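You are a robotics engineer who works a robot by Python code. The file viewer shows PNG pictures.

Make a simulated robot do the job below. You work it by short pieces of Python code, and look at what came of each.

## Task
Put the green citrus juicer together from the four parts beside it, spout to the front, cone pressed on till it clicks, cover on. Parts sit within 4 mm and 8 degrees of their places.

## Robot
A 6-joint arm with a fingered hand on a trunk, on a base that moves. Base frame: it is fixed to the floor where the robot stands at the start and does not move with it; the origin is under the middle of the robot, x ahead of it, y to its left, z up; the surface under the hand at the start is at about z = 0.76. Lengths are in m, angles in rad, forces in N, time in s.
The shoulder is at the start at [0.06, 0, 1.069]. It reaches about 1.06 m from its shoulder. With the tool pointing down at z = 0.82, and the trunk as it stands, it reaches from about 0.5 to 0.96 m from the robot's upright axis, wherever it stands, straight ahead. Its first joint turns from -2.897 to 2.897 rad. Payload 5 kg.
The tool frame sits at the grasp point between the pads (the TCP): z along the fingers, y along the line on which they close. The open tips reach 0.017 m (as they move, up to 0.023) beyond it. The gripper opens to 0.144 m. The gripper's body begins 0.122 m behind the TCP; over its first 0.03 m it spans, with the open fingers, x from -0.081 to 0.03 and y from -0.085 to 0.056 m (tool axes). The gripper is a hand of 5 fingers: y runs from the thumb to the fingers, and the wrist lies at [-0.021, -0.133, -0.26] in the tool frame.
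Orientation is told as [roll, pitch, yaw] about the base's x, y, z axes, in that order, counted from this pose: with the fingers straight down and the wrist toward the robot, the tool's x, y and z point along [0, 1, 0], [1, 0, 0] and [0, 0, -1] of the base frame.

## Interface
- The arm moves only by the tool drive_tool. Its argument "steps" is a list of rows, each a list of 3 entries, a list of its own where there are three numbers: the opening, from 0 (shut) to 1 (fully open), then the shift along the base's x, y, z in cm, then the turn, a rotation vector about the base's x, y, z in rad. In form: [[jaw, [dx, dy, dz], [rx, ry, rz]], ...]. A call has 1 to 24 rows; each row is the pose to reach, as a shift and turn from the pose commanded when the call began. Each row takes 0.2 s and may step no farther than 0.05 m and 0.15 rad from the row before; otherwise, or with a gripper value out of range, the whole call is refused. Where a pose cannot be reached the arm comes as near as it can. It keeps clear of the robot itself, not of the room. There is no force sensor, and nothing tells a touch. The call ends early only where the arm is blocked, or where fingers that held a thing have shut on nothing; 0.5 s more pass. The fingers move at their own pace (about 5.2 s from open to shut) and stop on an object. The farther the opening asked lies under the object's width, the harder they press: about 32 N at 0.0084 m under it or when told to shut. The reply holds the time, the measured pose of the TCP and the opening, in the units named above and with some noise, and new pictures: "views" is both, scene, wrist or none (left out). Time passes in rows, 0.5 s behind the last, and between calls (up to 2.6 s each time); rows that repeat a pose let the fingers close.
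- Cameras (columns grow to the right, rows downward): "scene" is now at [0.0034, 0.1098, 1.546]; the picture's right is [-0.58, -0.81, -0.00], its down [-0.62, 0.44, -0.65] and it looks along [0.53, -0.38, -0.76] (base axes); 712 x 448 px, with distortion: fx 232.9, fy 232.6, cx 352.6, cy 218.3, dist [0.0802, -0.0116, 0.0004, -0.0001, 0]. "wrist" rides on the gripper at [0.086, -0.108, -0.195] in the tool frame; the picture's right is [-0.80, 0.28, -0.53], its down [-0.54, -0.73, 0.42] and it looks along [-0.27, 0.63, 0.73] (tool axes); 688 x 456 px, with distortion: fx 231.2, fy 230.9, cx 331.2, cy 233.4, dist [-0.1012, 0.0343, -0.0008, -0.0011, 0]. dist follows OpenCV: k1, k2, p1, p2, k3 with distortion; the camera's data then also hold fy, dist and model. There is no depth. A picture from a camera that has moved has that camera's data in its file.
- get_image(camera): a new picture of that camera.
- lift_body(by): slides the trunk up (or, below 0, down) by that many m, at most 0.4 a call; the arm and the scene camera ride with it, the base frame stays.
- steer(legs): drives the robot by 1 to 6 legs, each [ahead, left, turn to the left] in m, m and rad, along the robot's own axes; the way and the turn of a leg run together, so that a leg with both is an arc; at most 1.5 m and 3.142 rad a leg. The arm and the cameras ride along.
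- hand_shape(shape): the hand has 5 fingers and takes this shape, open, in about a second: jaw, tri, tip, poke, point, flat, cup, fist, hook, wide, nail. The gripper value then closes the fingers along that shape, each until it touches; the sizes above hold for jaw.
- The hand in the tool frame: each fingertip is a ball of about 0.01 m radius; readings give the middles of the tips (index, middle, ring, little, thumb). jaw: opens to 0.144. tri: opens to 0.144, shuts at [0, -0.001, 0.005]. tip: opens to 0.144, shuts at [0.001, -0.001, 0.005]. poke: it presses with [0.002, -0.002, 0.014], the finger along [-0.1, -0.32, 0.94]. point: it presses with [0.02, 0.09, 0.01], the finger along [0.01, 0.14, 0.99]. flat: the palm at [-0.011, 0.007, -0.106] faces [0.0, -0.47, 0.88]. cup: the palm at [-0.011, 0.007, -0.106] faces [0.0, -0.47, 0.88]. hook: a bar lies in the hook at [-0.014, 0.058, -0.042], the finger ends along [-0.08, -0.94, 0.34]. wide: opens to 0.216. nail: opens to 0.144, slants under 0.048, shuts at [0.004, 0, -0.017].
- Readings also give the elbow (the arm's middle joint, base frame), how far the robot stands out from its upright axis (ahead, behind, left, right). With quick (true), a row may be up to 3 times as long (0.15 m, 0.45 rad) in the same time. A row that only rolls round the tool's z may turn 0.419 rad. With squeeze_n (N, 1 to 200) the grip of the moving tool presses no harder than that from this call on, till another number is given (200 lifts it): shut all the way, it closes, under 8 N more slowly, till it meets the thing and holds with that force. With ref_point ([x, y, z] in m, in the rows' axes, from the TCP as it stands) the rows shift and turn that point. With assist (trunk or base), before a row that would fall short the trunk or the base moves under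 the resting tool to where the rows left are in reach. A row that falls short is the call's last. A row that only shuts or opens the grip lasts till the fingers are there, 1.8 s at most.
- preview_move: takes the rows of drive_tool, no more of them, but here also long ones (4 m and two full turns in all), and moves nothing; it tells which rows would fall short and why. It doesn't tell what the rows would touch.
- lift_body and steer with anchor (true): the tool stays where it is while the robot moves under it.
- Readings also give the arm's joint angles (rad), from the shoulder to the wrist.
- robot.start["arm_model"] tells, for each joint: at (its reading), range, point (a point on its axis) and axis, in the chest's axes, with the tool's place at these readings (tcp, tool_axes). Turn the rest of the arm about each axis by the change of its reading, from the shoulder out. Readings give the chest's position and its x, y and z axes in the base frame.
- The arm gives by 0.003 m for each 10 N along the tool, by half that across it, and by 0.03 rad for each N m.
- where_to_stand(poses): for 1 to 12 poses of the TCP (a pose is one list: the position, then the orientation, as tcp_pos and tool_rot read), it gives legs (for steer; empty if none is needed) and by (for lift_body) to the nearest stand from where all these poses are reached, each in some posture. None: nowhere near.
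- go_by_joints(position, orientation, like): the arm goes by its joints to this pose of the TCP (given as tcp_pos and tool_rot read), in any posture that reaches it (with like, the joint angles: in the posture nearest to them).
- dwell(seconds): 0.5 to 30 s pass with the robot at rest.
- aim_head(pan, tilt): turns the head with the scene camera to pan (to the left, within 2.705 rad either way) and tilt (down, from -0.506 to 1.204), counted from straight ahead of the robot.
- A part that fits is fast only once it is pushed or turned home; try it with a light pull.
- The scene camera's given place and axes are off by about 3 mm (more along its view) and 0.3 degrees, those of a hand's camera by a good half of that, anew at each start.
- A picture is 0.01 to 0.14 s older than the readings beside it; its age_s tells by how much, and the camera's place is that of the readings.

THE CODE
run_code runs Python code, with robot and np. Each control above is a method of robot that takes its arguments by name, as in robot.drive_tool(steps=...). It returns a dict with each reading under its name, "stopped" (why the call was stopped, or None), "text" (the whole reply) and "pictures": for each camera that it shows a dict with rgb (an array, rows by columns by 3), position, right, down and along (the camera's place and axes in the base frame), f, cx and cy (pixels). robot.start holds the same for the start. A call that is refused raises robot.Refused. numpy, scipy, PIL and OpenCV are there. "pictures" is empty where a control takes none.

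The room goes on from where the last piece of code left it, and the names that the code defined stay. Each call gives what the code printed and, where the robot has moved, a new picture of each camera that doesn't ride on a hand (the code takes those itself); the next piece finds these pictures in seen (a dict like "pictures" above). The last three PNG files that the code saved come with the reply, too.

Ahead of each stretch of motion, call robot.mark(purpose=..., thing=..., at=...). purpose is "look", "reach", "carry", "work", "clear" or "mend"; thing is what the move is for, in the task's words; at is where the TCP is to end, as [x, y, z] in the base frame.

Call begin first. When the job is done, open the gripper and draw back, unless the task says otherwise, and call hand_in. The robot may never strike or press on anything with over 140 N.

Request:
begin()

```text
The code runs in /workdir/runs/start0.
t: 0.0
tcp_pos: [0.3256, -0.3936, 1.1816]
tool_rot: [0.0, 0.0, 0.0]
gripper_width: 0.1436
shape: jaw
fingertips: [[0.009, 0.0804, 0.0054], [-0.0163, 0.0822, 0.0063], [-0.0386, 0.0831, 0.0003], [-0.0609, 0.0806, -0.0253], [0.0002, -0.0834, 0.0039]]
joint angles: [1.264, -0.047, 0.0, 1.665, 0.148, 1.611, -1.831]
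elbow: [0.0671, -0.0233, 1.4237]
trunk travel left (down, up): [-0.478, 0.112]
robot x, y, heading: [0.0034, 0.0009, 0.001]
stands out: [0.433, 0.319, 0.319, 0.482]
chest position: [0.0, -0.0002, 1.0674]
chest axes: [[1.0, 0.0, -0.0001], [0.0, 1.0, 0.0006], [0.0001, -0.0006, 1.0]]
head pan, tilt: [-0.62, 0.859]
at 0 s; pictures: scene
```

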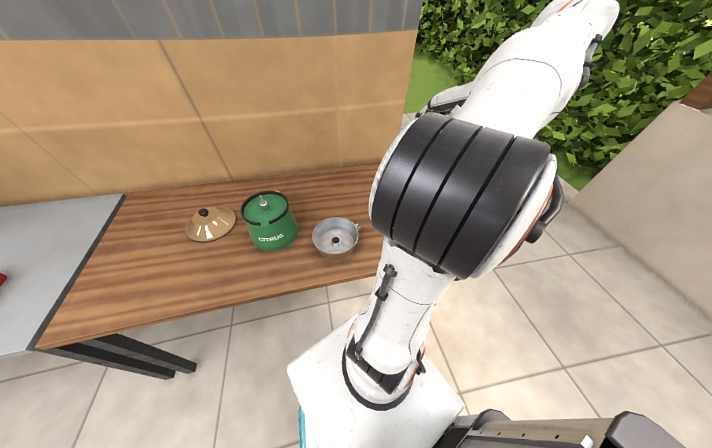

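```python
import numpy as np, cv2
from PIL import Image
print(robot.start.keys())
print(robot.start['arm_model'])
s=robot.get_image(camera='scene'); w=robot.get_image(camera='wrist')
print(s['text']); print(w['text'])
S=s['pictures']['scene']; W=w['pictures']['wrist']
print({k:v for k,v in S.items() if k!='rgb'});print({k:v for k,v in W.items() if k!='rgb'})
def crop(P,box,sc,name):
    im=Image.fromarray(P['rgb']).crop(box); im=im.resize((int(im.width*sc),int(im.height*sc)),Image.BICUBIC); im.save(name)
crop(S,(170,160,400,290),6,'s.png')
crop(W,(0,0,688,456),2,'w.png')
```

```text
dict_keys(['stopped', 'text', 't', 'tcp_pos', 'tool_rot', 'gripper_width', 'shape', 'fingertips', 'joint angles', 'elbow', 'trunk travel left (down, up)', 'robot x, y, heading', 'stands out', 'chest position', 'chest axes', 'head pan, tilt', 'pictures', 'arm_model'])
{'at': [1.26292, -0.0466, 0.0, 1.66452, 0.14818, 1.61076, -1.82998], 'range': [[-2.86234, 2.86234], [-1.46608, 2.05949], [0.0, 0.0], [0.03491, 2.56563], [-2.86234, 2.86234], [-2.86234, 2.86234], [-3.00197, 3.00197]], 'point': [[0.0599, 0.0005, -0.1714], [0.0599, 0.0006, 0.0002], [0.0584, 0.0054, 0.1062], [0.0668, -0.0208, 0.3554], [0.1071, -0.1475, 0.3884], [0.1915, -0.413, 0.3754], [0.2337, -0.4131, 0.3195]], 'axis': [[0.0001, -0.0006, -1.0], [0.953, 0.3031, -0.0001], [0.0, 0.0, 0.0], [0.953, 0.3031, -0.0001], [0.3028, -0.9519, -0.0465], [0.9694, -0.2222, 0.1044], [0.6017, -0.001, -0.7987]], 'slides': [False, False, False, False, False, False, False], 'tcp': [0.3248, -0.392, 0.1152], 'tool_axes': [[0.0003, 1.0, -0.0009], [1.0, -0.0004, -0.0001], [-0.0001, -0.0009, -1.0]]}
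taken
taken
{'position': array([0.0034, 0.1098, 1.546 ]), 'right': array([-5.807e-01, -8.141e-01, -4.000e-04]), 'down': array([-0.616 ,  0.4397, -0.6536]), 'along': array([ 0.5323, -0.3793, -0.7568]), 'f': 232.9, 'cx': 352.6, 'cy': 218.3, 'fy': 232.6, 'dist': array([ 0.0802, -0.0116,  0.0004, -0.0001,  0.    ]), 'model': 'radial', 'age_s': 0.043}
{'position': array([ 0.217 , -0.3082,  1.3762]), 'right': array([ 0.2838, -0.797 ,  0.5332]), 'down': array([-0.7265, -0.5416, -0.4227]), 'along': array([ 0.6257, -0.2674, -0.7327]), 'f': 231.2, 'cx': 331.2, 'cy': 233.4, 'fy': 230.9, 'dist': array([-0.1012,  0.0343, -0.0008, -0.0011,  0.    ]), 'model': 'radial', 'age_s': 0.05}
at 0 s; pictures: s.png, w.png
```

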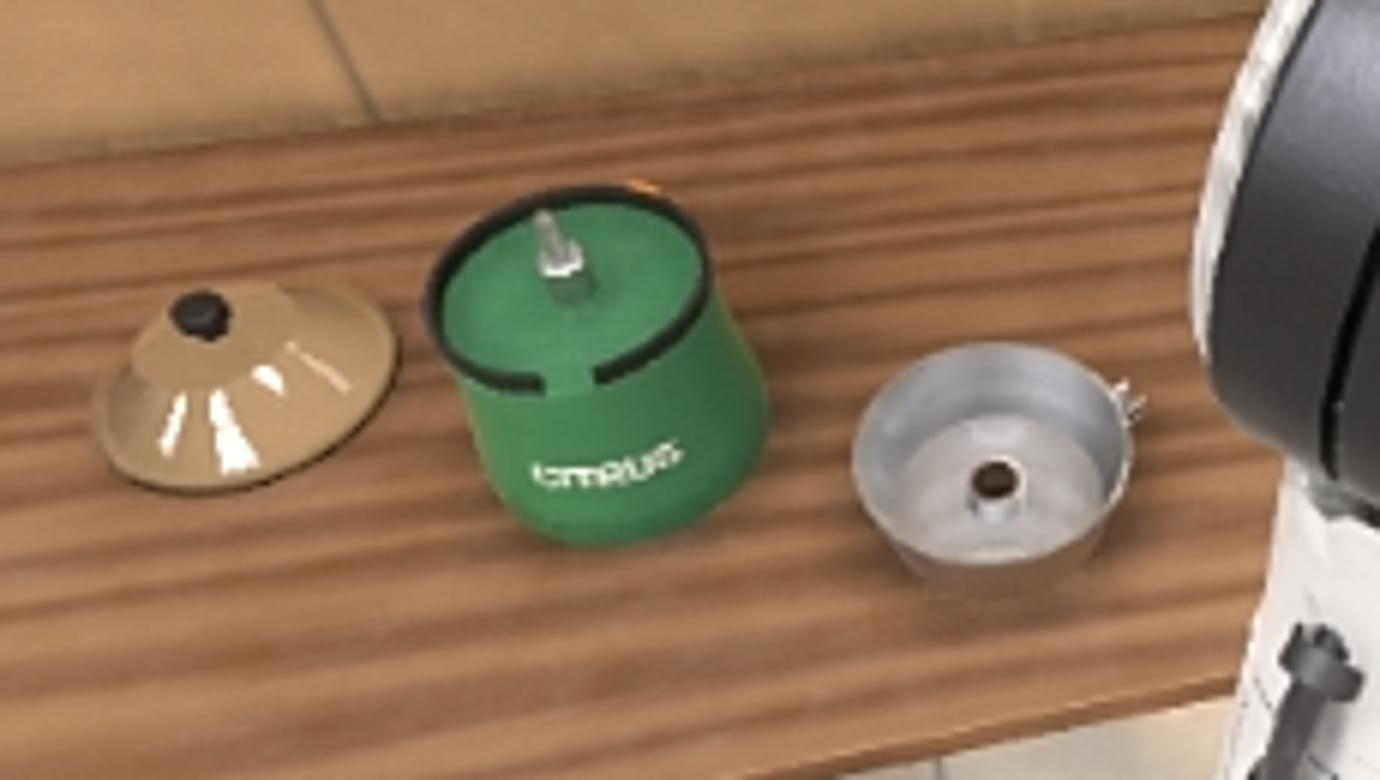

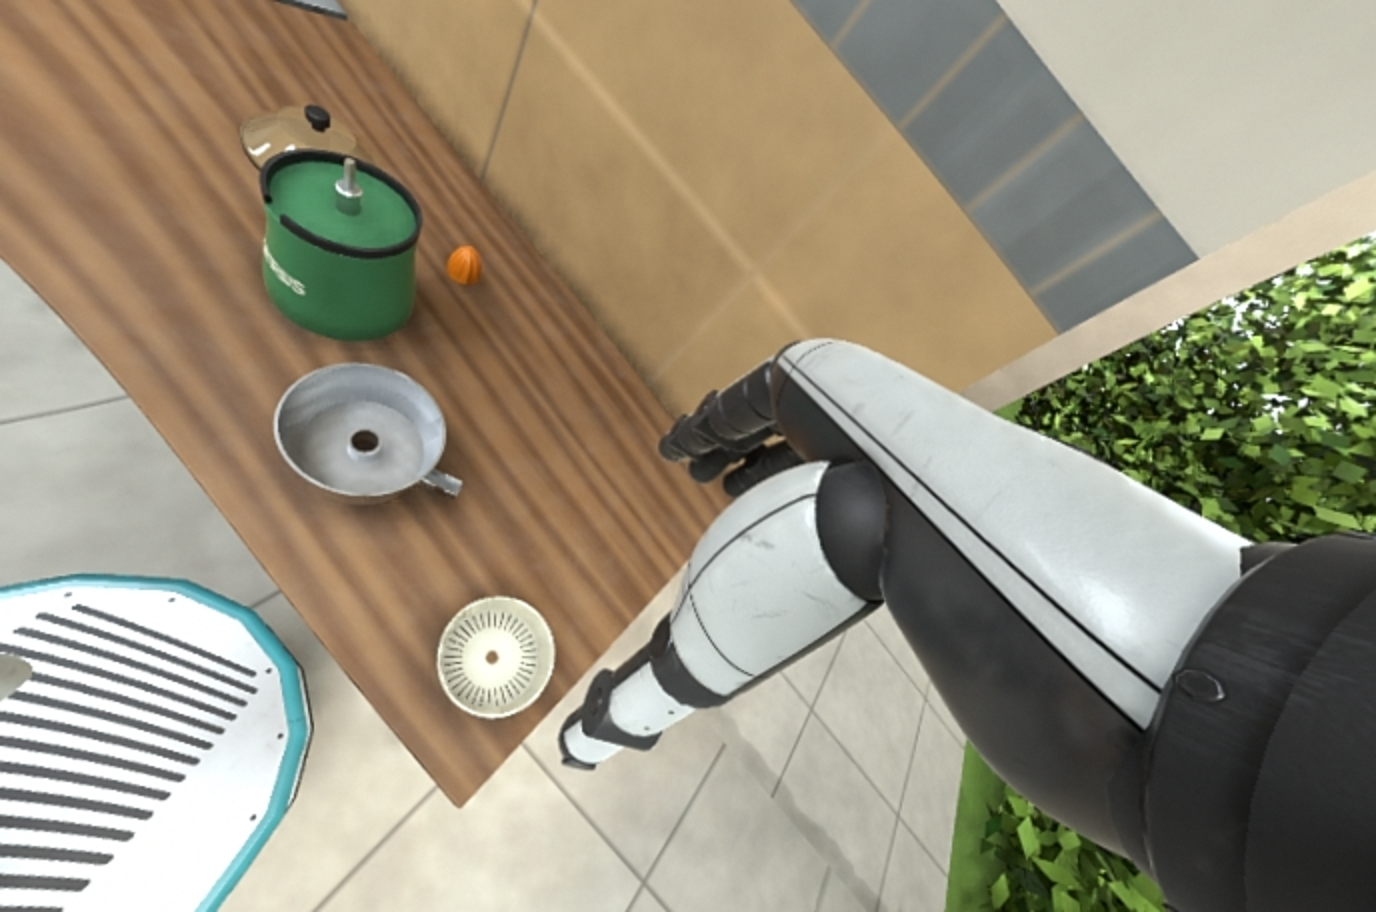

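```python
def avg(cam,n=8):
    ps=[robot.get_image(camera=cam)['pictures'][cam] for i in range(n)]
    P=dict(ps[-1]); P['rgb']=np.mean([p['rgb'].astype(float) for p in ps],0).round().astype(np.uint8)
    for k in ['position','right','down','along']: P[k]=np.mean([p[k] for p in ps],0)
    return P
def Km(P): return np.array([[P['f'],0,P['cx']],[0,P['fy'],P['cy']],[0,0,1.]])
def Rm(P):
    M=np.array([P['right'],P['down'],P['along']],float); u,s,vt=np.linalg.svd(M); return u@vt
def ray(P,uv):
    p=cv2.undistortPointsIter(np.array([[uv]],float),Km(P),np.array(P['dist'],float),None,None,(3,100,1e-10))[0,0]
    d=Rm(P).T@np.array([p[0],p[1],1]); return d/np.linalg.norm(d)
def onz(P,uv,z):
    d=ray(P,uv); o=np.array(P['position']); return o+d*(z-o[2])/d[2]
def proj(P,X):
    X=np.atleast_2d(np.array(X,float)); c=(X-np.array(P['position']))@Rm(P).T
    return cv2.projectPoints(c,np.zeros(3),np.zeros(3),Km(P),np.array(P['dist'],float))[0][:,0]
def tri(obs):
    A=np.zeros((3,3));b=np.zeros(3)
    for P,uv in obs:
        d=ray(P,uv);M=np.eye(3)-np.outer(d,d);A+=M;b+=M@P['position']
    X=np.linalg.solve(A,b); return X,[np.round(proj(P,X)[0]-uv,2) for P,uv in obs]
from PIL import ImageDraw
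def view(P,box,sc,name,curves=[],pts=[],grid=10):
    im=Image.fromarray(P['rgb']).crop(box); im=im.resize((int(im.width*sc),int(im.height*sc)),Image.LANCZOS)
    d=ImageDraw.Draw(im)
    f=lambda u,v:((u-box[0]+.5)*sc,(v-box[1]+.5)*sc)
    if grid:
        for u in range((box[0]//grid+1)*grid,box[2],grid):
            x=f(u,0)[0]; d.line([(x,0),(x,8)],fill='yellow'); d.text((x+2,8),str(u),fill='yellow')
        for v in range((box[1]//grid+1)*grid,box[3],grid):
            y=f(0,v)[1]; d.line([(0,y),(8,y)],fill='yellow'); d.text((10,y-5),str(v),fill='yellow')
    cols=['red','cyan','magenta','yellow','blue','lime']
    for i,c in enumerate(curves):
        for u,v in proj(P,c):
            x,y=f(u,v); d.ellipse([x-1,y-1,x+1,y+1],fill=cols[i%6])
    for p in pts:
        u,v=proj(P,p)[0] if len(p)==3 else p
        x,y=f(u,v); d.line([(x-5,y),(x+5,y)],fill='red'); d.line([(x,y-5),(x,y+5)],fill='red')
    if name: im.save(name)
    return im
def px(box,sc,x,y): return np.array([x/sc-.5+box[0],y/sc-.5+box[1]])
def circ(c,r,n=90):
    a=np.linspace(0,2*np.pi,n,endpoint=False); return np.array(c)+r*np.c_[np.cos(a),np.sin(a),0*a]
np.set_printoptions(precision=4,suppress=True)
S0=avg('scene');W0=avg('wrist')
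view(W0,(110,40,260,180),8,'a.png');view(W0,(125,170,245,265),10,'b.png');view(W0,(205,285,295,375),10,'c.png')
print(robot.get_image(camera='scene').keys())
```

```text
dict_keys(['stopped', 'text', 'taken', 'pictures'])
at 0 s; pictures: a.png, b.png, c.png
```

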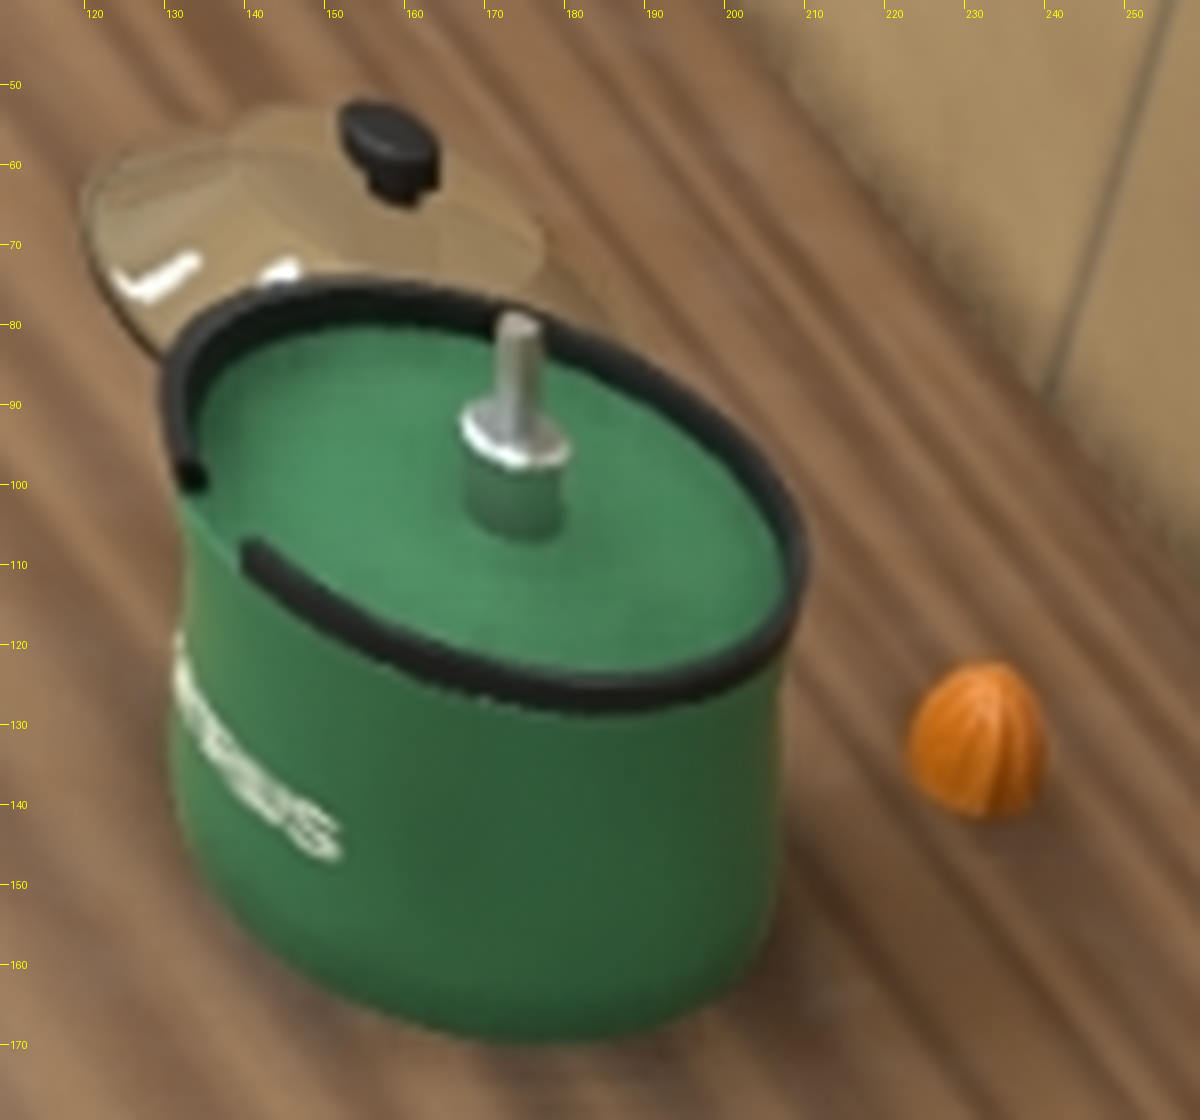

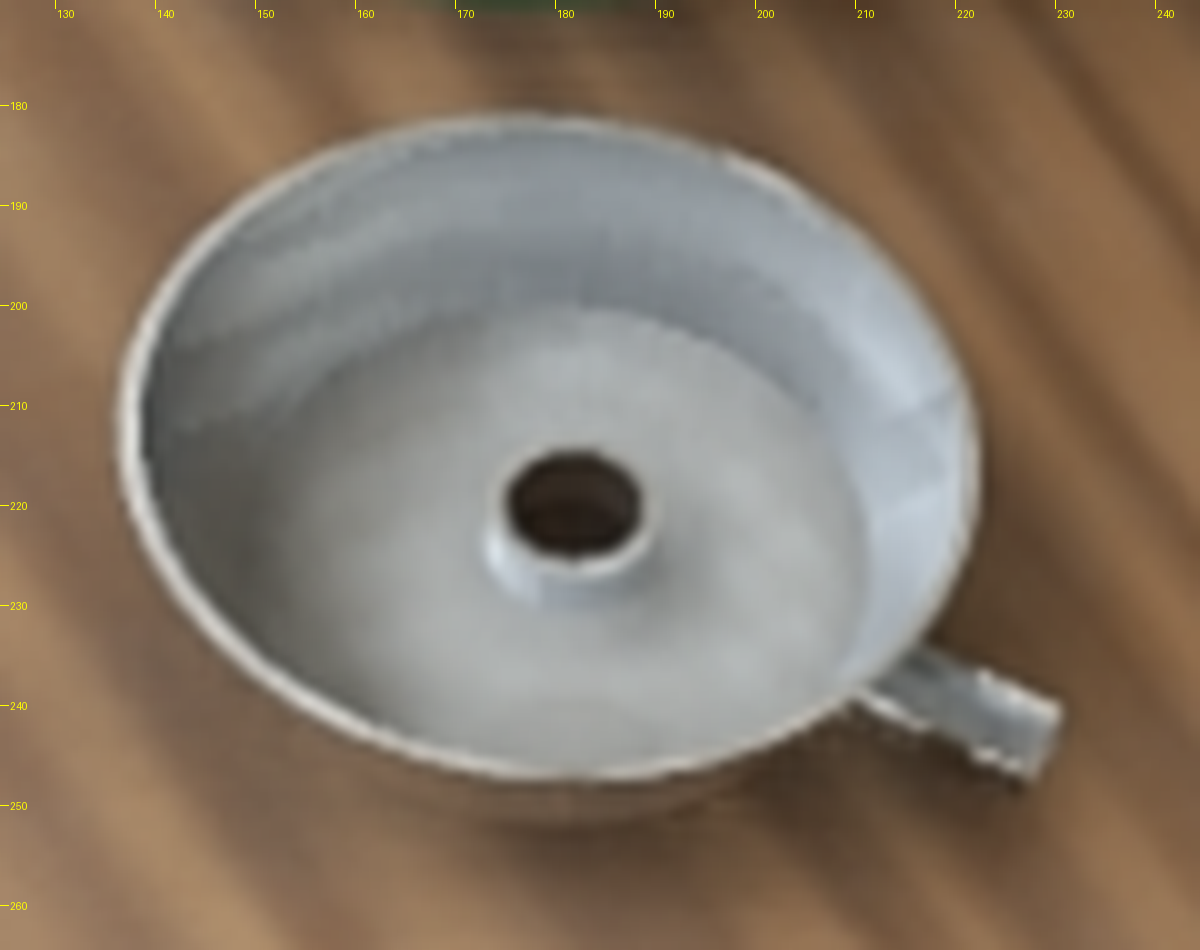

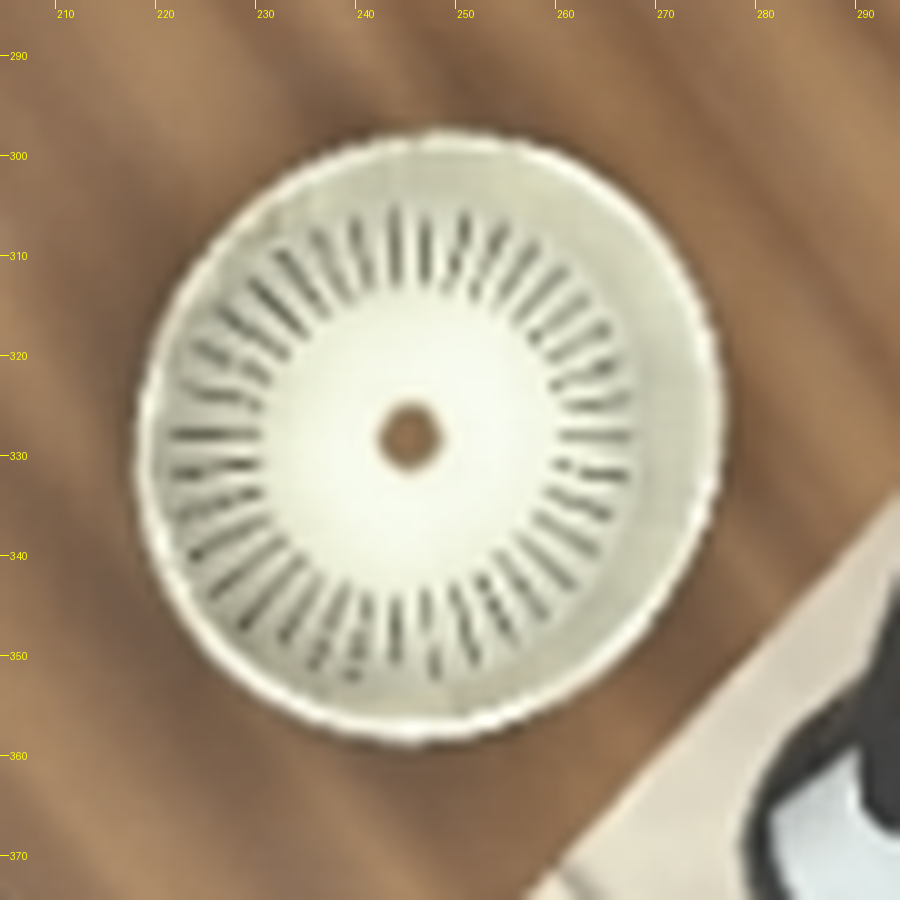

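```python
view(S0,(230,180,310,260),13,'a.png');view(S0,(300,205,375,270),14,'b.png');view(S0,(175,195,250,250),14,'c.png')
```

```text
at 0 s; pictures: a.png, b.png, c.png
```

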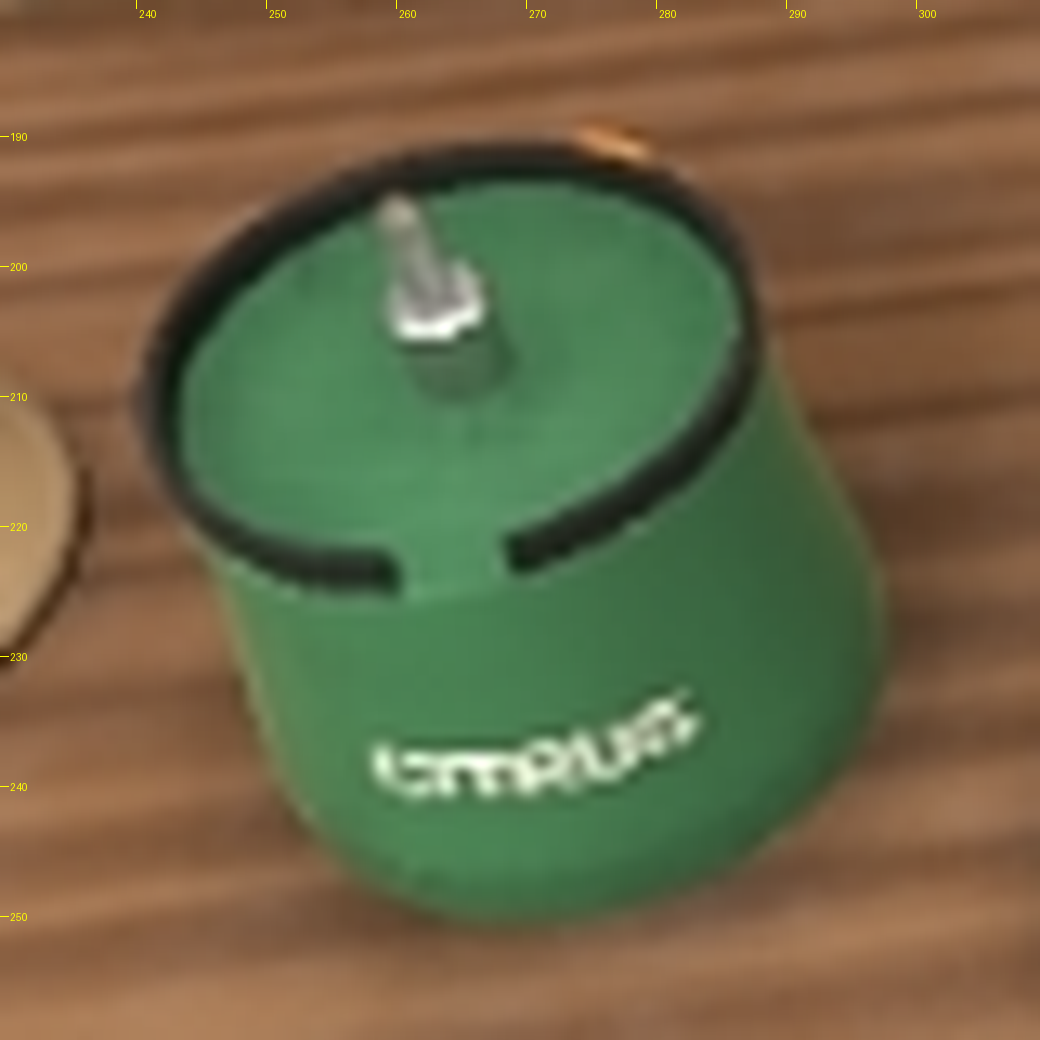

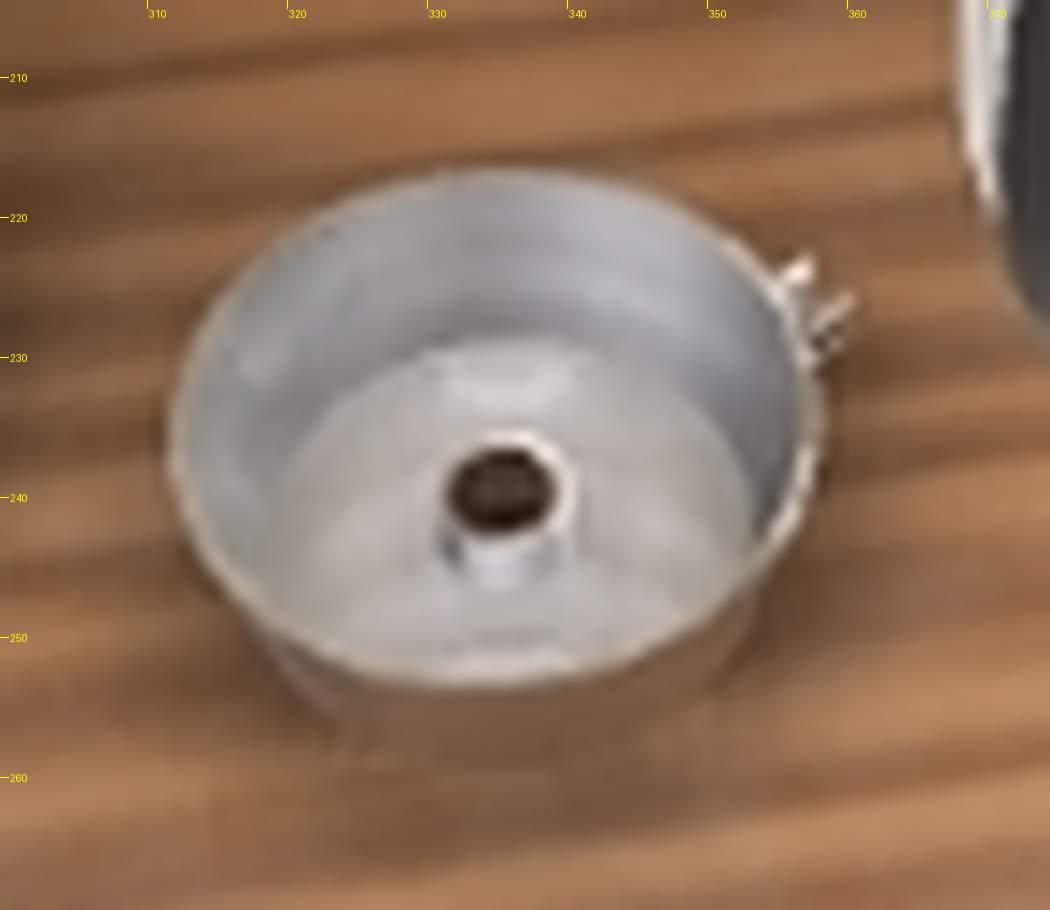

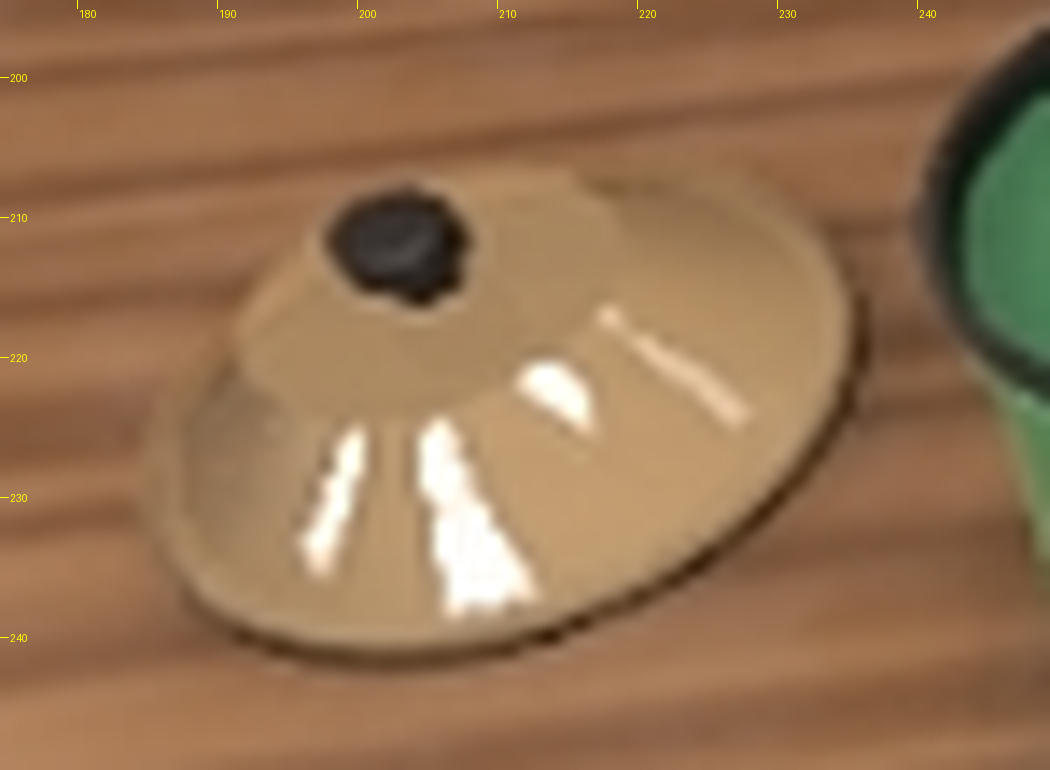

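```python
from scipy.optimize import least_squares
wa=lambda x,y:px((110,40),8,x,y); wb=lambda x,y:px((125,170),10,x,y); wc=lambda x,y:px((205,285),10,x,y)
sa=lambda x,y:px((230,180),13,x,y); sb=lambda x,y:px((300,205),14,x,y); sc_=lambda x,y:px((175,195),14,x,y)
for n,a,b in [('spindle tip',wa(519,322),sa(396,205)),('shoulder',wa(516,433),sa(435,300)),('bowl hole',wb(575,505),sb(501,490)),('knob top',wa(389,131),sc_(392,232)),
  ('notch L',wa(192,480),sa(395,572)),('notch R',wa(248,555),sa(510,555)),('spout a',wb(1060,712),sb(808,260)),('spout b',wb(1030,778),sb(852,298)),('cone top',wa(992,672),sa(612,140))]:
    print(n,tri([(W0,a),(S0,b)]))
def fitc(obs,x0,fixz=None):
    def res(x):
        z=x[2] if fixz is None else fixz
        r=[]
        for P,pts in obs:
            c=proj(P,circ([x[0],x[1],z],x[3],1440))
            for p in pts:
                i=np.argmin(((c-p)**2).sum(1)); t=c[(i+1)%1440]-c[i-1]; t/=np.linalg.norm(t)
                r.append((p-c[i])@np.array([-t[1],t[0]]))
        return np.array(r)
    s=least_squares(res,x0,diff_step=1e-4); 
    if fixz is not None: s.x[2]=fixz
    return s.x,np.sqrt(np.mean(s.fun**2))
bw=[wb(*p) for p in [(115,420),(160,270),(260,180),(400,125),(530,112),(720,148),(870,235),(960,360),(980,460),(950,600),(800,735),(590,785),(400,757),(250,675),(150,555)]]
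bs=[sb(*p) for p in [(165,450),(205,315),(320,212),(500,166),(660,198),(770,278),(823,420),(795,530),(700,625),(590,675),(470,690),(330,665),(215,580)]]
print('bowl rim',fitc([(W0,bw),(S0,bs)],[.45,-.14,.82,.08]))
print('bowl floor',fitc([(W0,[wb(*p) for p in [(300,410),(440,315),(570,305),(700,335),(820,420),(868,540)]]),(S0,[sb(*p) for p in [(290,460),(380,370),(510,338),(650,375),(745,490)]])],[.45,-.14,.77,.06]))
rw=[wa(*p) for p in [(160,400),(200,320),(300,280),(400,278),(600,330),(720,410),(790,490),(810,560)]]
rs=[sa(*p) for p in [(135,400),(170,310),(260,215),(400,155),(520,142),(660,168),(740,245),(765,320)]]
print('base rim top outer',fitc([(W0,rw),(S0,rs)],[.6,0,.9,.08]))
rw=[wa(*p) for p in [(198,425),(240,360),(370,325),(600,380),(720,465),(783,570)]]
rs=[sa(*p) for p in [(180,420),(220,320),(320,235),(520,182),(660,210),(738,310)]]
print('base deck inner',fitc([(W0,rw),(S0,rs)],[.6,0,.9,.08]))
st=[wc(*p) for p in [(135,460),(180,290),(300,170),(450,128),(600,180),(700,300),(727,420),(690,570),(570,700),(420,745),(270,705),(170,590)]]
for z in [.77,.78,.79]: print('strainer',fitc([(W0,st)],[.3,-.4,.78,.07],z), onz(W0,wc(410,437),z-.015))
for p in [(0,258),(460,806),(690,560),(345,15),(650,385)]: print('table',onz(W0,px((0,0),2,*p),.76))
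for p in [(36,347),(375,276),(125,194),(378,163)]: print('tableS',onz(S0,p,.76))
cv=[sc_(*p) for p in [(135,500),(190,605),(300,648),(420,648),(600,605),(760,510),(850,370),(845,270),(780,190)]]
print('cover',fitc([(S0,cv)],[.7,.2,.76,.08],.767))
print('cone',fitc([(W0,[wa(*p) for p in [(906,750),(925,795),(985,822),(1030,805),(1048,760)]])],[.78,-.1,.76,.02],.762))
```

```text
spindle tip (array([0.6688, 0.0265, 0.9829]), [array([ 0.23, -0.44]), array([0.16, 0.29])])
shoulder (array([0.6694, 0.0266, 0.9469]), [array([ 0.21, -0.4 ]), array([0.15, 0.26])])
bowl hole (array([ 0.4781, -0.1457,  0.7983]), [array([ 0.13, -0.35]), array([0.16, 0.16])])
knob top (array([0.8587, 0.2192, 0.8554]), [array([ 0.17, -0.35]), array([0.16, 0.26])])
notch L (array([0.6037, 0.0699, 0.9245]), [array([ 0.26, -0.55]), array([0.22, 0.33])])
notch R (array([0.5909, 0.0437, 0.9262]), [array([ 0.2 , -0.41]), array([0.17, 0.24])])
spout a (array([ 0.4996, -0.2677,  0.7936]), [array([ 0.02, -0.06]), array([0.03, 0.03])])
spout b (array([ 0.4812, -0.2709,  0.7911]), [array([ 0.08, -0.27]), array([0.13, 0.12])])
cone top (array([ 0.8203, -0.0639,  0.8461]), [array([ 0.18, -0.3 ]), array([0.12, 0.23])])
bowl rim (array([ 0.4779, -0.1458,  0.8355,  0.0888]), np.float64(0.19491601194235003))
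bowl floor (array([ 0.4787, -0.1465,  0.7803,  0.0681]), np.float64(0.17852499053376522))
base rim top outer (array([0.6695, 0.0262, 0.9305, 0.0819]), np.float64(0.32731135939048955))
base deck inner (array([0.6689, 0.0261, 0.9203, 0.0749]), np.float64(0.2750512001094824))
strainer (array([ 0.3378, -0.4198,  0.77  ,  0.0716]), np.float64(0.21533491221904122)) [ 0.334  -0.4155  0.755 ]
strainer (array([ 0.3358, -0.4179,  0.78  ,  0.0705]), np.float64(0.21533491079267963)) [ 0.3321 -0.4138  0.765 ]
strainer (array([ 0.3338, -0.4161,  0.79  ,  0.0693]), np.float64(0.21533491138840513)) [ 0.3303 -0.4121  0.775 ]
table [0.4698 0.2368 0.76  ]
table [ 0.1824 -0.4574  0.76  ]
table [ 0.6058 -0.6389  0.76  ]
table [1.2853 0.4982 0.76  ]
table [ 0.9028 -0.4429  0.76  ]
tableS [0.6844 0.7202 0.76  ]
tableS [ 0.2815 -0.1888  0.76  ]
tableS [1.2852 0.4818 0.76  ]
tableS [ 0.806  -0.6363  0.76  ]
cover (array([-3.2045, -0.8381,  0.767 ,  4.167 ]), np.float64(5.213029573661341))
cone (array([-0.7517, -1.5326,  0.762 ,  2.1739]), np.float64(3.3310933795531597))
at 0 s; pictures: none, as the robot has not moved
```

```python
from scipy.spatial.transform import Rotation as Rot, Slerp
def fitz(P,pts,z):
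    Q=np.array([onz(P,p,z)[:2] for p in pts]); A=np.c_[2*Q,np.ones(len(Q))]; s=np.linalg.lstsq(A,(Q**2).sum(1),rcond=None)[0]
    r=np.sqrt(s[2]+s[0]**2+s[1]**2); return np.array([s[0],s[1],z,r]),np.std(np.linalg.norm(Q-s[:2],axis=1))
for z in [.77,.78,.79]: print('cover',fitz(S0,cv,z))
for z in [.76,.775]: print('cone',fitz(W0,[wa(*p) for p in [(906,750),(925,795),(985,822),(1030,805),(1048,760)]],z))
print('corner',tri([(W0,px((0,0),2,347,18)),(S0,(126,193))]))
am=robot.start['arm_model']; Q0=np.array(am['at']); PT=np.array(am['point']); AX=np.array(am['axis']); RG=np.array(am['range'])
R0=np.array([[0,1,0],[1,0,0],[0,0,-1.]]).T
def Rt(rpy): return Rot.from_euler('xyz',rpy).as_matrix()@R0
def rpy(R): return Rot.from_matrix(R@R0.T).as_euler('xyz')
chest=np.array(robot.start['chest position'])
def fk(q,ch=None,all=False):
    ch=chest if ch is None else ch
    R=np.eye(3);t=np.zeros(3);ps=[]
    for i in range(7):
        ps.append(R@PT[i]+t+ch)
        if i==2: continue
        Ri=Rot.from_rotvec(AX[i]/np.linalg.norm(AX[i])*(q[i]-Q0[i])).as_matrix()
        t=t+R@(PT[i]-Ri@PT[i]);R=R@Ri
    p=R@np.array(am['tcp'])+t+ch; Rr=R@np.array(am['tool_axes']).T
    return (p,Rr,np.array(ps)) if all else (p,Rr)
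idx=[0,1,3,4,5,6]
def ik(p,R,q0,ch=None):
    def res(x):
        q=np.zeros(7);q[idx]=x;pp,RR=fk(q,ch)
        return np.r_[pp-p,0.3*Rot.from_matrix(RR@R.T).as_rotvec()]
    s=least_squares(res,np.clip(np.array(q0)[idx],RG[idx,0]+1e-3,RG[idx,1]-1e-3),bounds=(RG[idx,0],RG[idx,1]))
    q=np.zeros(7);q[idx]=s.x;return q,np.linalg.norm(s.fun)
for n,p in [('bowl',[.478,-.146,.81]),('bowl up',[.478,-.146,1.04]),('base',[.669,.026,.96]),('strainer',[.333,-.415,.78]),('cone',[.86,-.07,.79]),('cover',[.859,.219,.85])]:
    print(n)
    for y in [-120,-90,-60,-30,0,30,60,90]:
        q,e=ik(np.array(p),Rt([0,0,np.radians(y)]),Q0); print('  ',y,q.round(2),round(e,4),fk(q,all=True)[2][5].round(2))
```

```text
cover (array([0.8778, 0.2212, 0.77  , 0.0966]), np.float64(0.0011742969200993958))
cover (array([0.8666, 0.2197, 0.78  , 0.0954]), np.float64(0.0011591642278301045))
cover (array([0.8553, 0.2183, 0.79  , 0.0941]), np.float64(0.0011440315355608045))
cone (array([ 0.8607, -0.0528,  0.76  ,  0.0319]), np.float64(0.002614616482896295))
cone (array([ 0.845 , -0.059 ,  0.775 ,  0.0311]), np.float64(0.0025509695383278586))
corner (array([1.2508, 0.4669, 0.781 ]), [array([ 0.3 , -0.71]), array([0.4, 0.6])])
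bowl
   -120 [ 0.04  0.44  0.    2.05 -1.    1.28  2.13] 0.0 [ 0.53 -0.02  1.07]
   -90 [ 0.03  0.3   0.    2.27 -1.22  0.96  2.05] 0.0 [ 0.46 -0.01  1.07]
   -60 [ 0.12  0.18  0.    2.45 -1.57  0.59  2.06] 0.0 [ 0.39 -0.04  1.07]
   -30 [ 0.32  0.12  0.    2.53  0.73 -0.22 -0.46] 0.0 [ 0.35 -0.1   1.07]
   0 [ 0.53  0.17  0.    2.47  1.69  0.37 -2.33] 0.0 [ 0.34 -0.17  1.07]
   30 [ 0.64  0.29  0.    2.29  0.99  0.74 -2.37] 0.0 [ 0.37 -0.23  1.07]
   60 [ 0.64  0.42  0.    2.07  0.55  1.09 -2.59] 0.0 [ 0.43 -0.27  1.07]
   90 [ 0.57  0.55  0.    1.86  0.18  1.4  -2.89] 0.0 [ 0.5  -0.28  1.07]
bowl up
   -120 [ 0.04  0.09  0.    1.86 -1.15  1.86  1.58] 0.0 [ 0.53 -0.02  1.3 ]
   -90 [ 0.03 -0.1   0.    2.07 -1.11  1.47  1.37] 0.0 [ 0.46 -0.01  1.3 ]
   -60 [ 0.13 -0.28  0.    2.23 -0.95  1.03  1.01] 0.0 [ 0.39 -0.04  1.3 ]
   -30 [ 0.33 -0.36  0.    2.3  -0.39  0.67  0.17] 0.0 [ 0.35 -0.1   1.3 ]
   0 [ 0.53 -0.29  0.    2.25  0.31  0.79 -1.06] 0.0 [ 0.34 -0.17  1.3 ]
   30 [ 0.64 -0.12  0.    2.09  0.38  1.19 -1.83] 0.0 [ 0.37 -0.23  1.3 ]
   60 [ 0.64  0.07  0.    1.88  0.19  1.59 -2.36] 0.0 [ 0.43 -0.27  1.3 ]
   90 [ 0.57  0.24  0.    1.68 -0.11  1.96 -2.86] 0.0 [ 0.5  -0.28  1.3 ]
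base
   -120 [-0.23  0.75  0.    1.11 -1.21  2.16  1.6 ] 0.0 [0.72 0.15 1.22]
   -90 [-0.26  0.55  0.    1.44 -1.13  1.67  1.52] 0.0 [0.65 0.16 1.22]
   -60 [-0.24  0.36  0.    1.71 -1.08  1.19  1.36] 0.0 [0.58 0.13 1.22]
   -30 [-0.15  0.23  0.    1.89 -0.9   0.71  1.01] 0.0 [0.54 0.07 1.22]
   0 [-0.01  0.2   0.    1.94 -0.12  0.42 -0.09] 0.0 [0.54 0.   1.22]
   30 [ 0.12  0.28  0.    1.83  0.51  0.7  -1.31] 0.0 [ 0.56 -0.06  1.22]
   60 [ 0.18  0.44  0.    1.6   0.42  1.17 -1.93] 0.0 [ 0.62 -0.1   1.22]
   90 [ 0.17  0.64  0.    1.29  0.15  1.65 -2.42] 0.0 [ 0.69 -0.11  1.22]
strainer
   -120 [ 0.73  0.44  0.    2.16 -1.31  0.84  2.05] 0.0 [ 0.38 -0.29  1.04]
   -90 [ 0.84  0.34  0.    2.32  1.6  -0.48 -0.73] 0.0 [ 0.31 -0.28  1.04]
   -60 [ 1.03  0.32  0.    2.37  0.12 -0.22  0.01] 0.0 [ 0.25 -0.31  1.04]
   -30 [ 1.19  0.38  0.    2.27  1.56  0.44 -2.35] 0.0 [ 0.21 -0.37  1.04]
   0 [ 1.26  0.49  0.    2.07  0.9   0.81 -2.4 ] 0.0 [ 0.2  -0.44  1.04]
   30 [ 1.25  0.62  0.    1.83  0.46  1.17 -2.63] 0.0 [ 0.23 -0.5   1.04]
   60 [ 1.18  0.74  0.    1.61  0.09  1.5  -2.95] 0.0 [ 0.28 -0.54  1.04]
   90 [ 0.99  0.76  0.    1.57 -0.21  1.54 -3.  ] 0.0647 [ 0.39 -0.5   1.05]
cone
   -120 [-0.07  1.48  0.    0.21 -1.25  2.07  1.44] 0.059 [0.83 0.05 1.06]
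   -90 [-0.09  1.24  0.    0.68  2.86 -1.52 -0.82] 0.0297 [0.8  0.07 1.04]
   -60 [-0.05  1.09  0.    0.95 -1.03  1.08  1.2 ] 0.0 [0.77 0.03 1.05]
   -30 [ 0.03  0.95  0.    1.2  -0.79  0.57  0.84] 0.0 [ 0.73 -0.02  1.05]
   0 [ 0.14  0.94  0.    1.21  0.14  0.41 -0.44] 0.0 [ 0.73 -0.09  1.05]
   30 [ 0.22  1.07  0.    0.97  0.46  0.83 -1.4 ] 0.0 [ 0.76 -0.16  1.05]
   60 [ 0.26  1.48  0.    0.21  0.19  1.55 -1.88] 0.0067 [ 0.8  -0.19  1.05]
   90 [ 0.25  1.48  0.    0.21  0.06  1.81 -2.43] 0.0563 [ 0.8  -0.19  1.05]
cover
   -120 [-0.39  1.39  0.    0.21 -1.23  2.25  1.6 ] 0.1074 [0.77 0.29 1.12]
   -90 [-0.43  1.41  0.    0.21 -1.27  2.02  1.29] 0.0622 [0.76 0.32 1.11]
   -60 [-0.42  1.41  0.    0.21 -1.18  1.75  0.98] 0.0122 [0.76 0.32 1.11]
   -30 [-0.38  1.04  0.    0.88 -0.93  1.05  0.95] 0.0 [0.73 0.27 1.11]
   0 [-0.29  0.93  0.    1.08 -0.5   0.62  0.37] 0.0 [0.73 0.2  1.11]
   30 [-0.19  0.97  0.    1.    0.19  0.67 -0.76] 0.0 [0.75 0.13 1.11]
   60 [-0.12  1.23  0.    0.53  0.26  1.22 -1.48] 0.0 [0.81 0.09 1.11]
   90 [-0.1   1.41  0.    0.21  0.16  1.65 -2.03] 0.0415 [0.82 0.08 1.11]
at 0 s; pictures: none, as the robot has not moved
```

```python
robot.mark(purpose='reach',thing='bowl with spout',at=[0.478,-0.146,0.84])
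r=robot.hand_shape(shape='wide'); print(r['text'])
W1=avg('wrist',4)
def tips(r):
    return np.array(r['tcp_pos'])+np.array(r['fingertips'])@Rt(r['tool_rot']).T
view(W1,(0,0,688,456),2,'w.png',pts=list(tips(r)),grid=50)
```

```text
t: 0.9
tcp_pos: [0.3256, -0.3936, 1.1817]
tool_rot: [0.0, -0.002, 0.0]
gripper_width: 0.2139
shape: wide
fingertips: [[0.0092, 0.1172, -0.0247], [-0.0156, 0.1168, -0.0211], [-0.0397, 0.1145, -0.0238], [-0.0643, 0.1053, -0.0488], [-0.0006, -0.1186, -0.0216]]
joint angles: [1.264, -0.047, 0.0, 1.665, 0.15, 1.611, -1.831]
elbow: [0.0671, -0.0233, 1.4237]
trunk travel left (down, up): [-0.478, 0.112]
robot x, y, heading: [0.0034, 0.0009, 0.001]
stands out: [0.462, 0.319, 0.319, 0.482]
chest position: [0.0, -0.0002, 1.0674]
chest axes: [[1.0, 0.0, 0.0], [0.0, 1.0, 0.0006], [0.0, -0.0006, 1.0]]
head pan, tilt: [-0.62, 0.859]
at 1 s; pictures: scene, w.png
```

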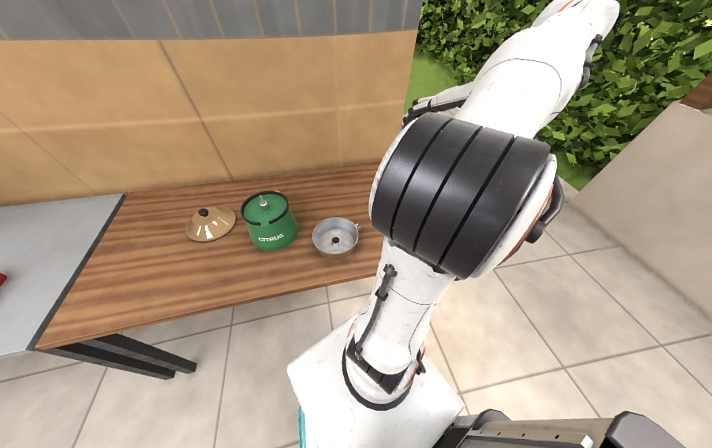

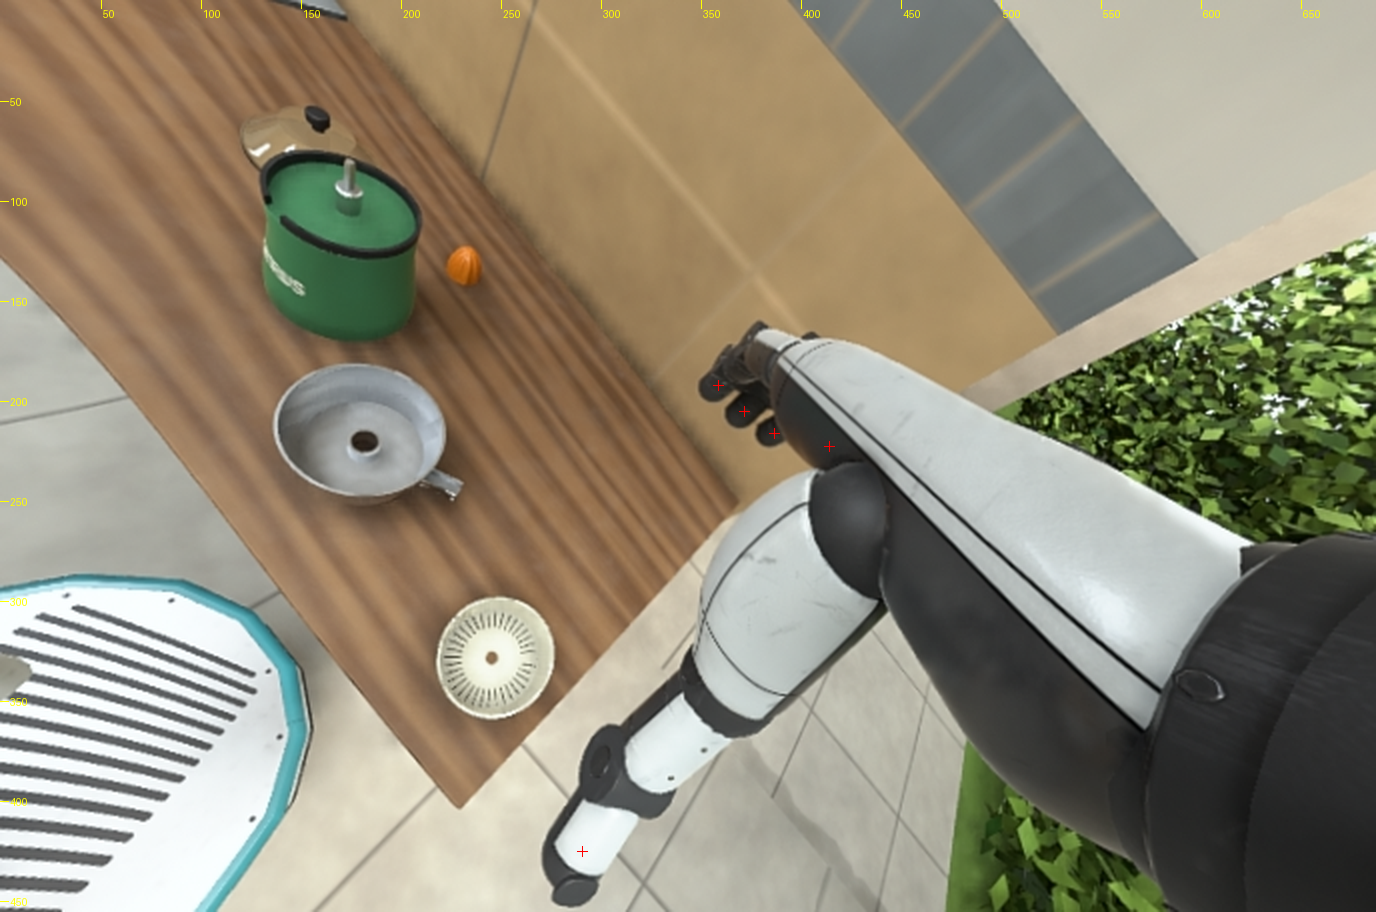

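```python
from scipy.interpolate import CubicSpline, PchipInterpolator
cmd={'p':np.array([0.3256,-0.3936,1.1816]),'R':Rt([0,0,0]),'j':1.0}
log=[]
def Ry(d): return Rt([0,0,np.radians(d)])
def rows_of(poses):
    return [[float(j),[float(v) for v in (np.array(p)-cmd['p'])*100],[float(v) for v in Rot.from_matrix(R@cmd['R'].T).as_rotvec()]] for p,R,j in poses]
def path(wps,n,ease=True):
    # smooth path through waypoints (p,R,jaw)
    ps=np.array([cmd['p']]+[w[0] for w in wps],float); Rs=[cmd['R']]+[w[1] for w in wps]; js=[cmd['j']]+[w[2] for w in wps]
    rv=np.array([Rot.from_matrix(R@cmd['R'].T).as_rotvec() for R in Rs])
    d=np.maximum(np.maximum(np.linalg.norm(np.diff(ps,axis=0),axis=1),np.linalg.norm(np.diff(rv,axis=0),axis=1)/3),1e-4)
    s=np.r_[0,np.cumsum(d)]/d.sum()
    f=PchipInterpolator(s,np.c_[ps,rv,js])
    t=(np.arange(n)+.5)/n
    v=np.minimum(1,np.minimum(t,1-t)/0.2+0.1) if ease else np.ones(n)
    u=np.cumsum(v)/v.sum()
    return [(x[:3],Rot.from_rotvec(x[3:6]).as_matrix()@cmd['R'],float(np.clip(x[6],0,1))) for x in f(np.clip(u,0,1))]
def brief(r):
    print('t',r['t'],'stopped',r['stopped'],'tcp',r['tcp_pos'],'rot',np.degrees(r['tool_rot']).round(2),'w',r['gripper_width'],'cmd',cmd['p'],np.degrees(rpy(cmd['R'])).round(2))
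    print(' tips',r['fingertips'],'\n q',r['joint angles'],'chest',r['chest position'],'base',r['robot x, y, heading'])
def go(poses,**k):
    global last
    r=robot.drive_tool(steps=rows_of(poses),**k)
    cmd['p'],cmd['R'],cmd['j']=np.array(poses[-1][0],float),poses[-1][1],poses[-1][2]
    last=r; log.append(r); brief(r)
    if r['stopped']: print(r['text'])
    return r
def prev(poses): print(robot.preview_move(steps=rows_of(poses))['text'])
Rb=Ry(55); pb=np.array([.478,-.146,0])+0.008*Rb[:,0]
P=path([(pb+[-.012,-.02,.98],Ry(50),1),(pb+[0,0,.89],Rb,1)],14)
prev(P)
```

```text
every row is in reach
fingertips at the last pose, as now bent (base frame): [[0.53, -0.039, 0.916], [0.55, -0.055, 0.913], [0.568, -0.07, 0.916], [0.584, -0.09, 0.941], [0.402, -0.238, 0.914]]
at 1 s; pictures: scene
```

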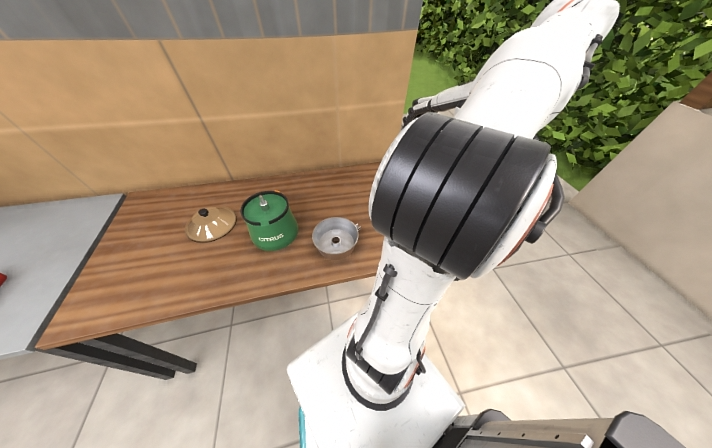

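```python
r=go(P)
W2=avg('wrist',6);S2=avg('scene',6)
view(W2,(0,0,688,456),2,'w.png',pts=list(tips(r)),grid=50,curves=[circ([.4779,-.1458,.8355],.0888),circ([.669,.0262,.9305],.0819)])
```

```text
t 4.2 stopped None tcp [0.4714, -0.1395, 0.8901] rot [-0.17  0.11 55.29] w 0.2159 cmd [ 0.4714 -0.1414  0.89  ] [ 0.  0. 55.]
 tips [[0.0087, 0.1182, -0.0252], [-0.0158, 0.1171, -0.0238], [-0.0388, 0.1197, -0.0292], [-0.0655, 0.1128, -0.0562], [0.0, -0.1199, -0.0238]] 
 q [0.637, 0.213, 0.0, 2.115, 0.471, 1.173, -2.428] chest [0.0007, -0.0014, 1.0684] base [0.0034, 0.0009, 0.001]
at 4 s; pictures: scene, w.png
```

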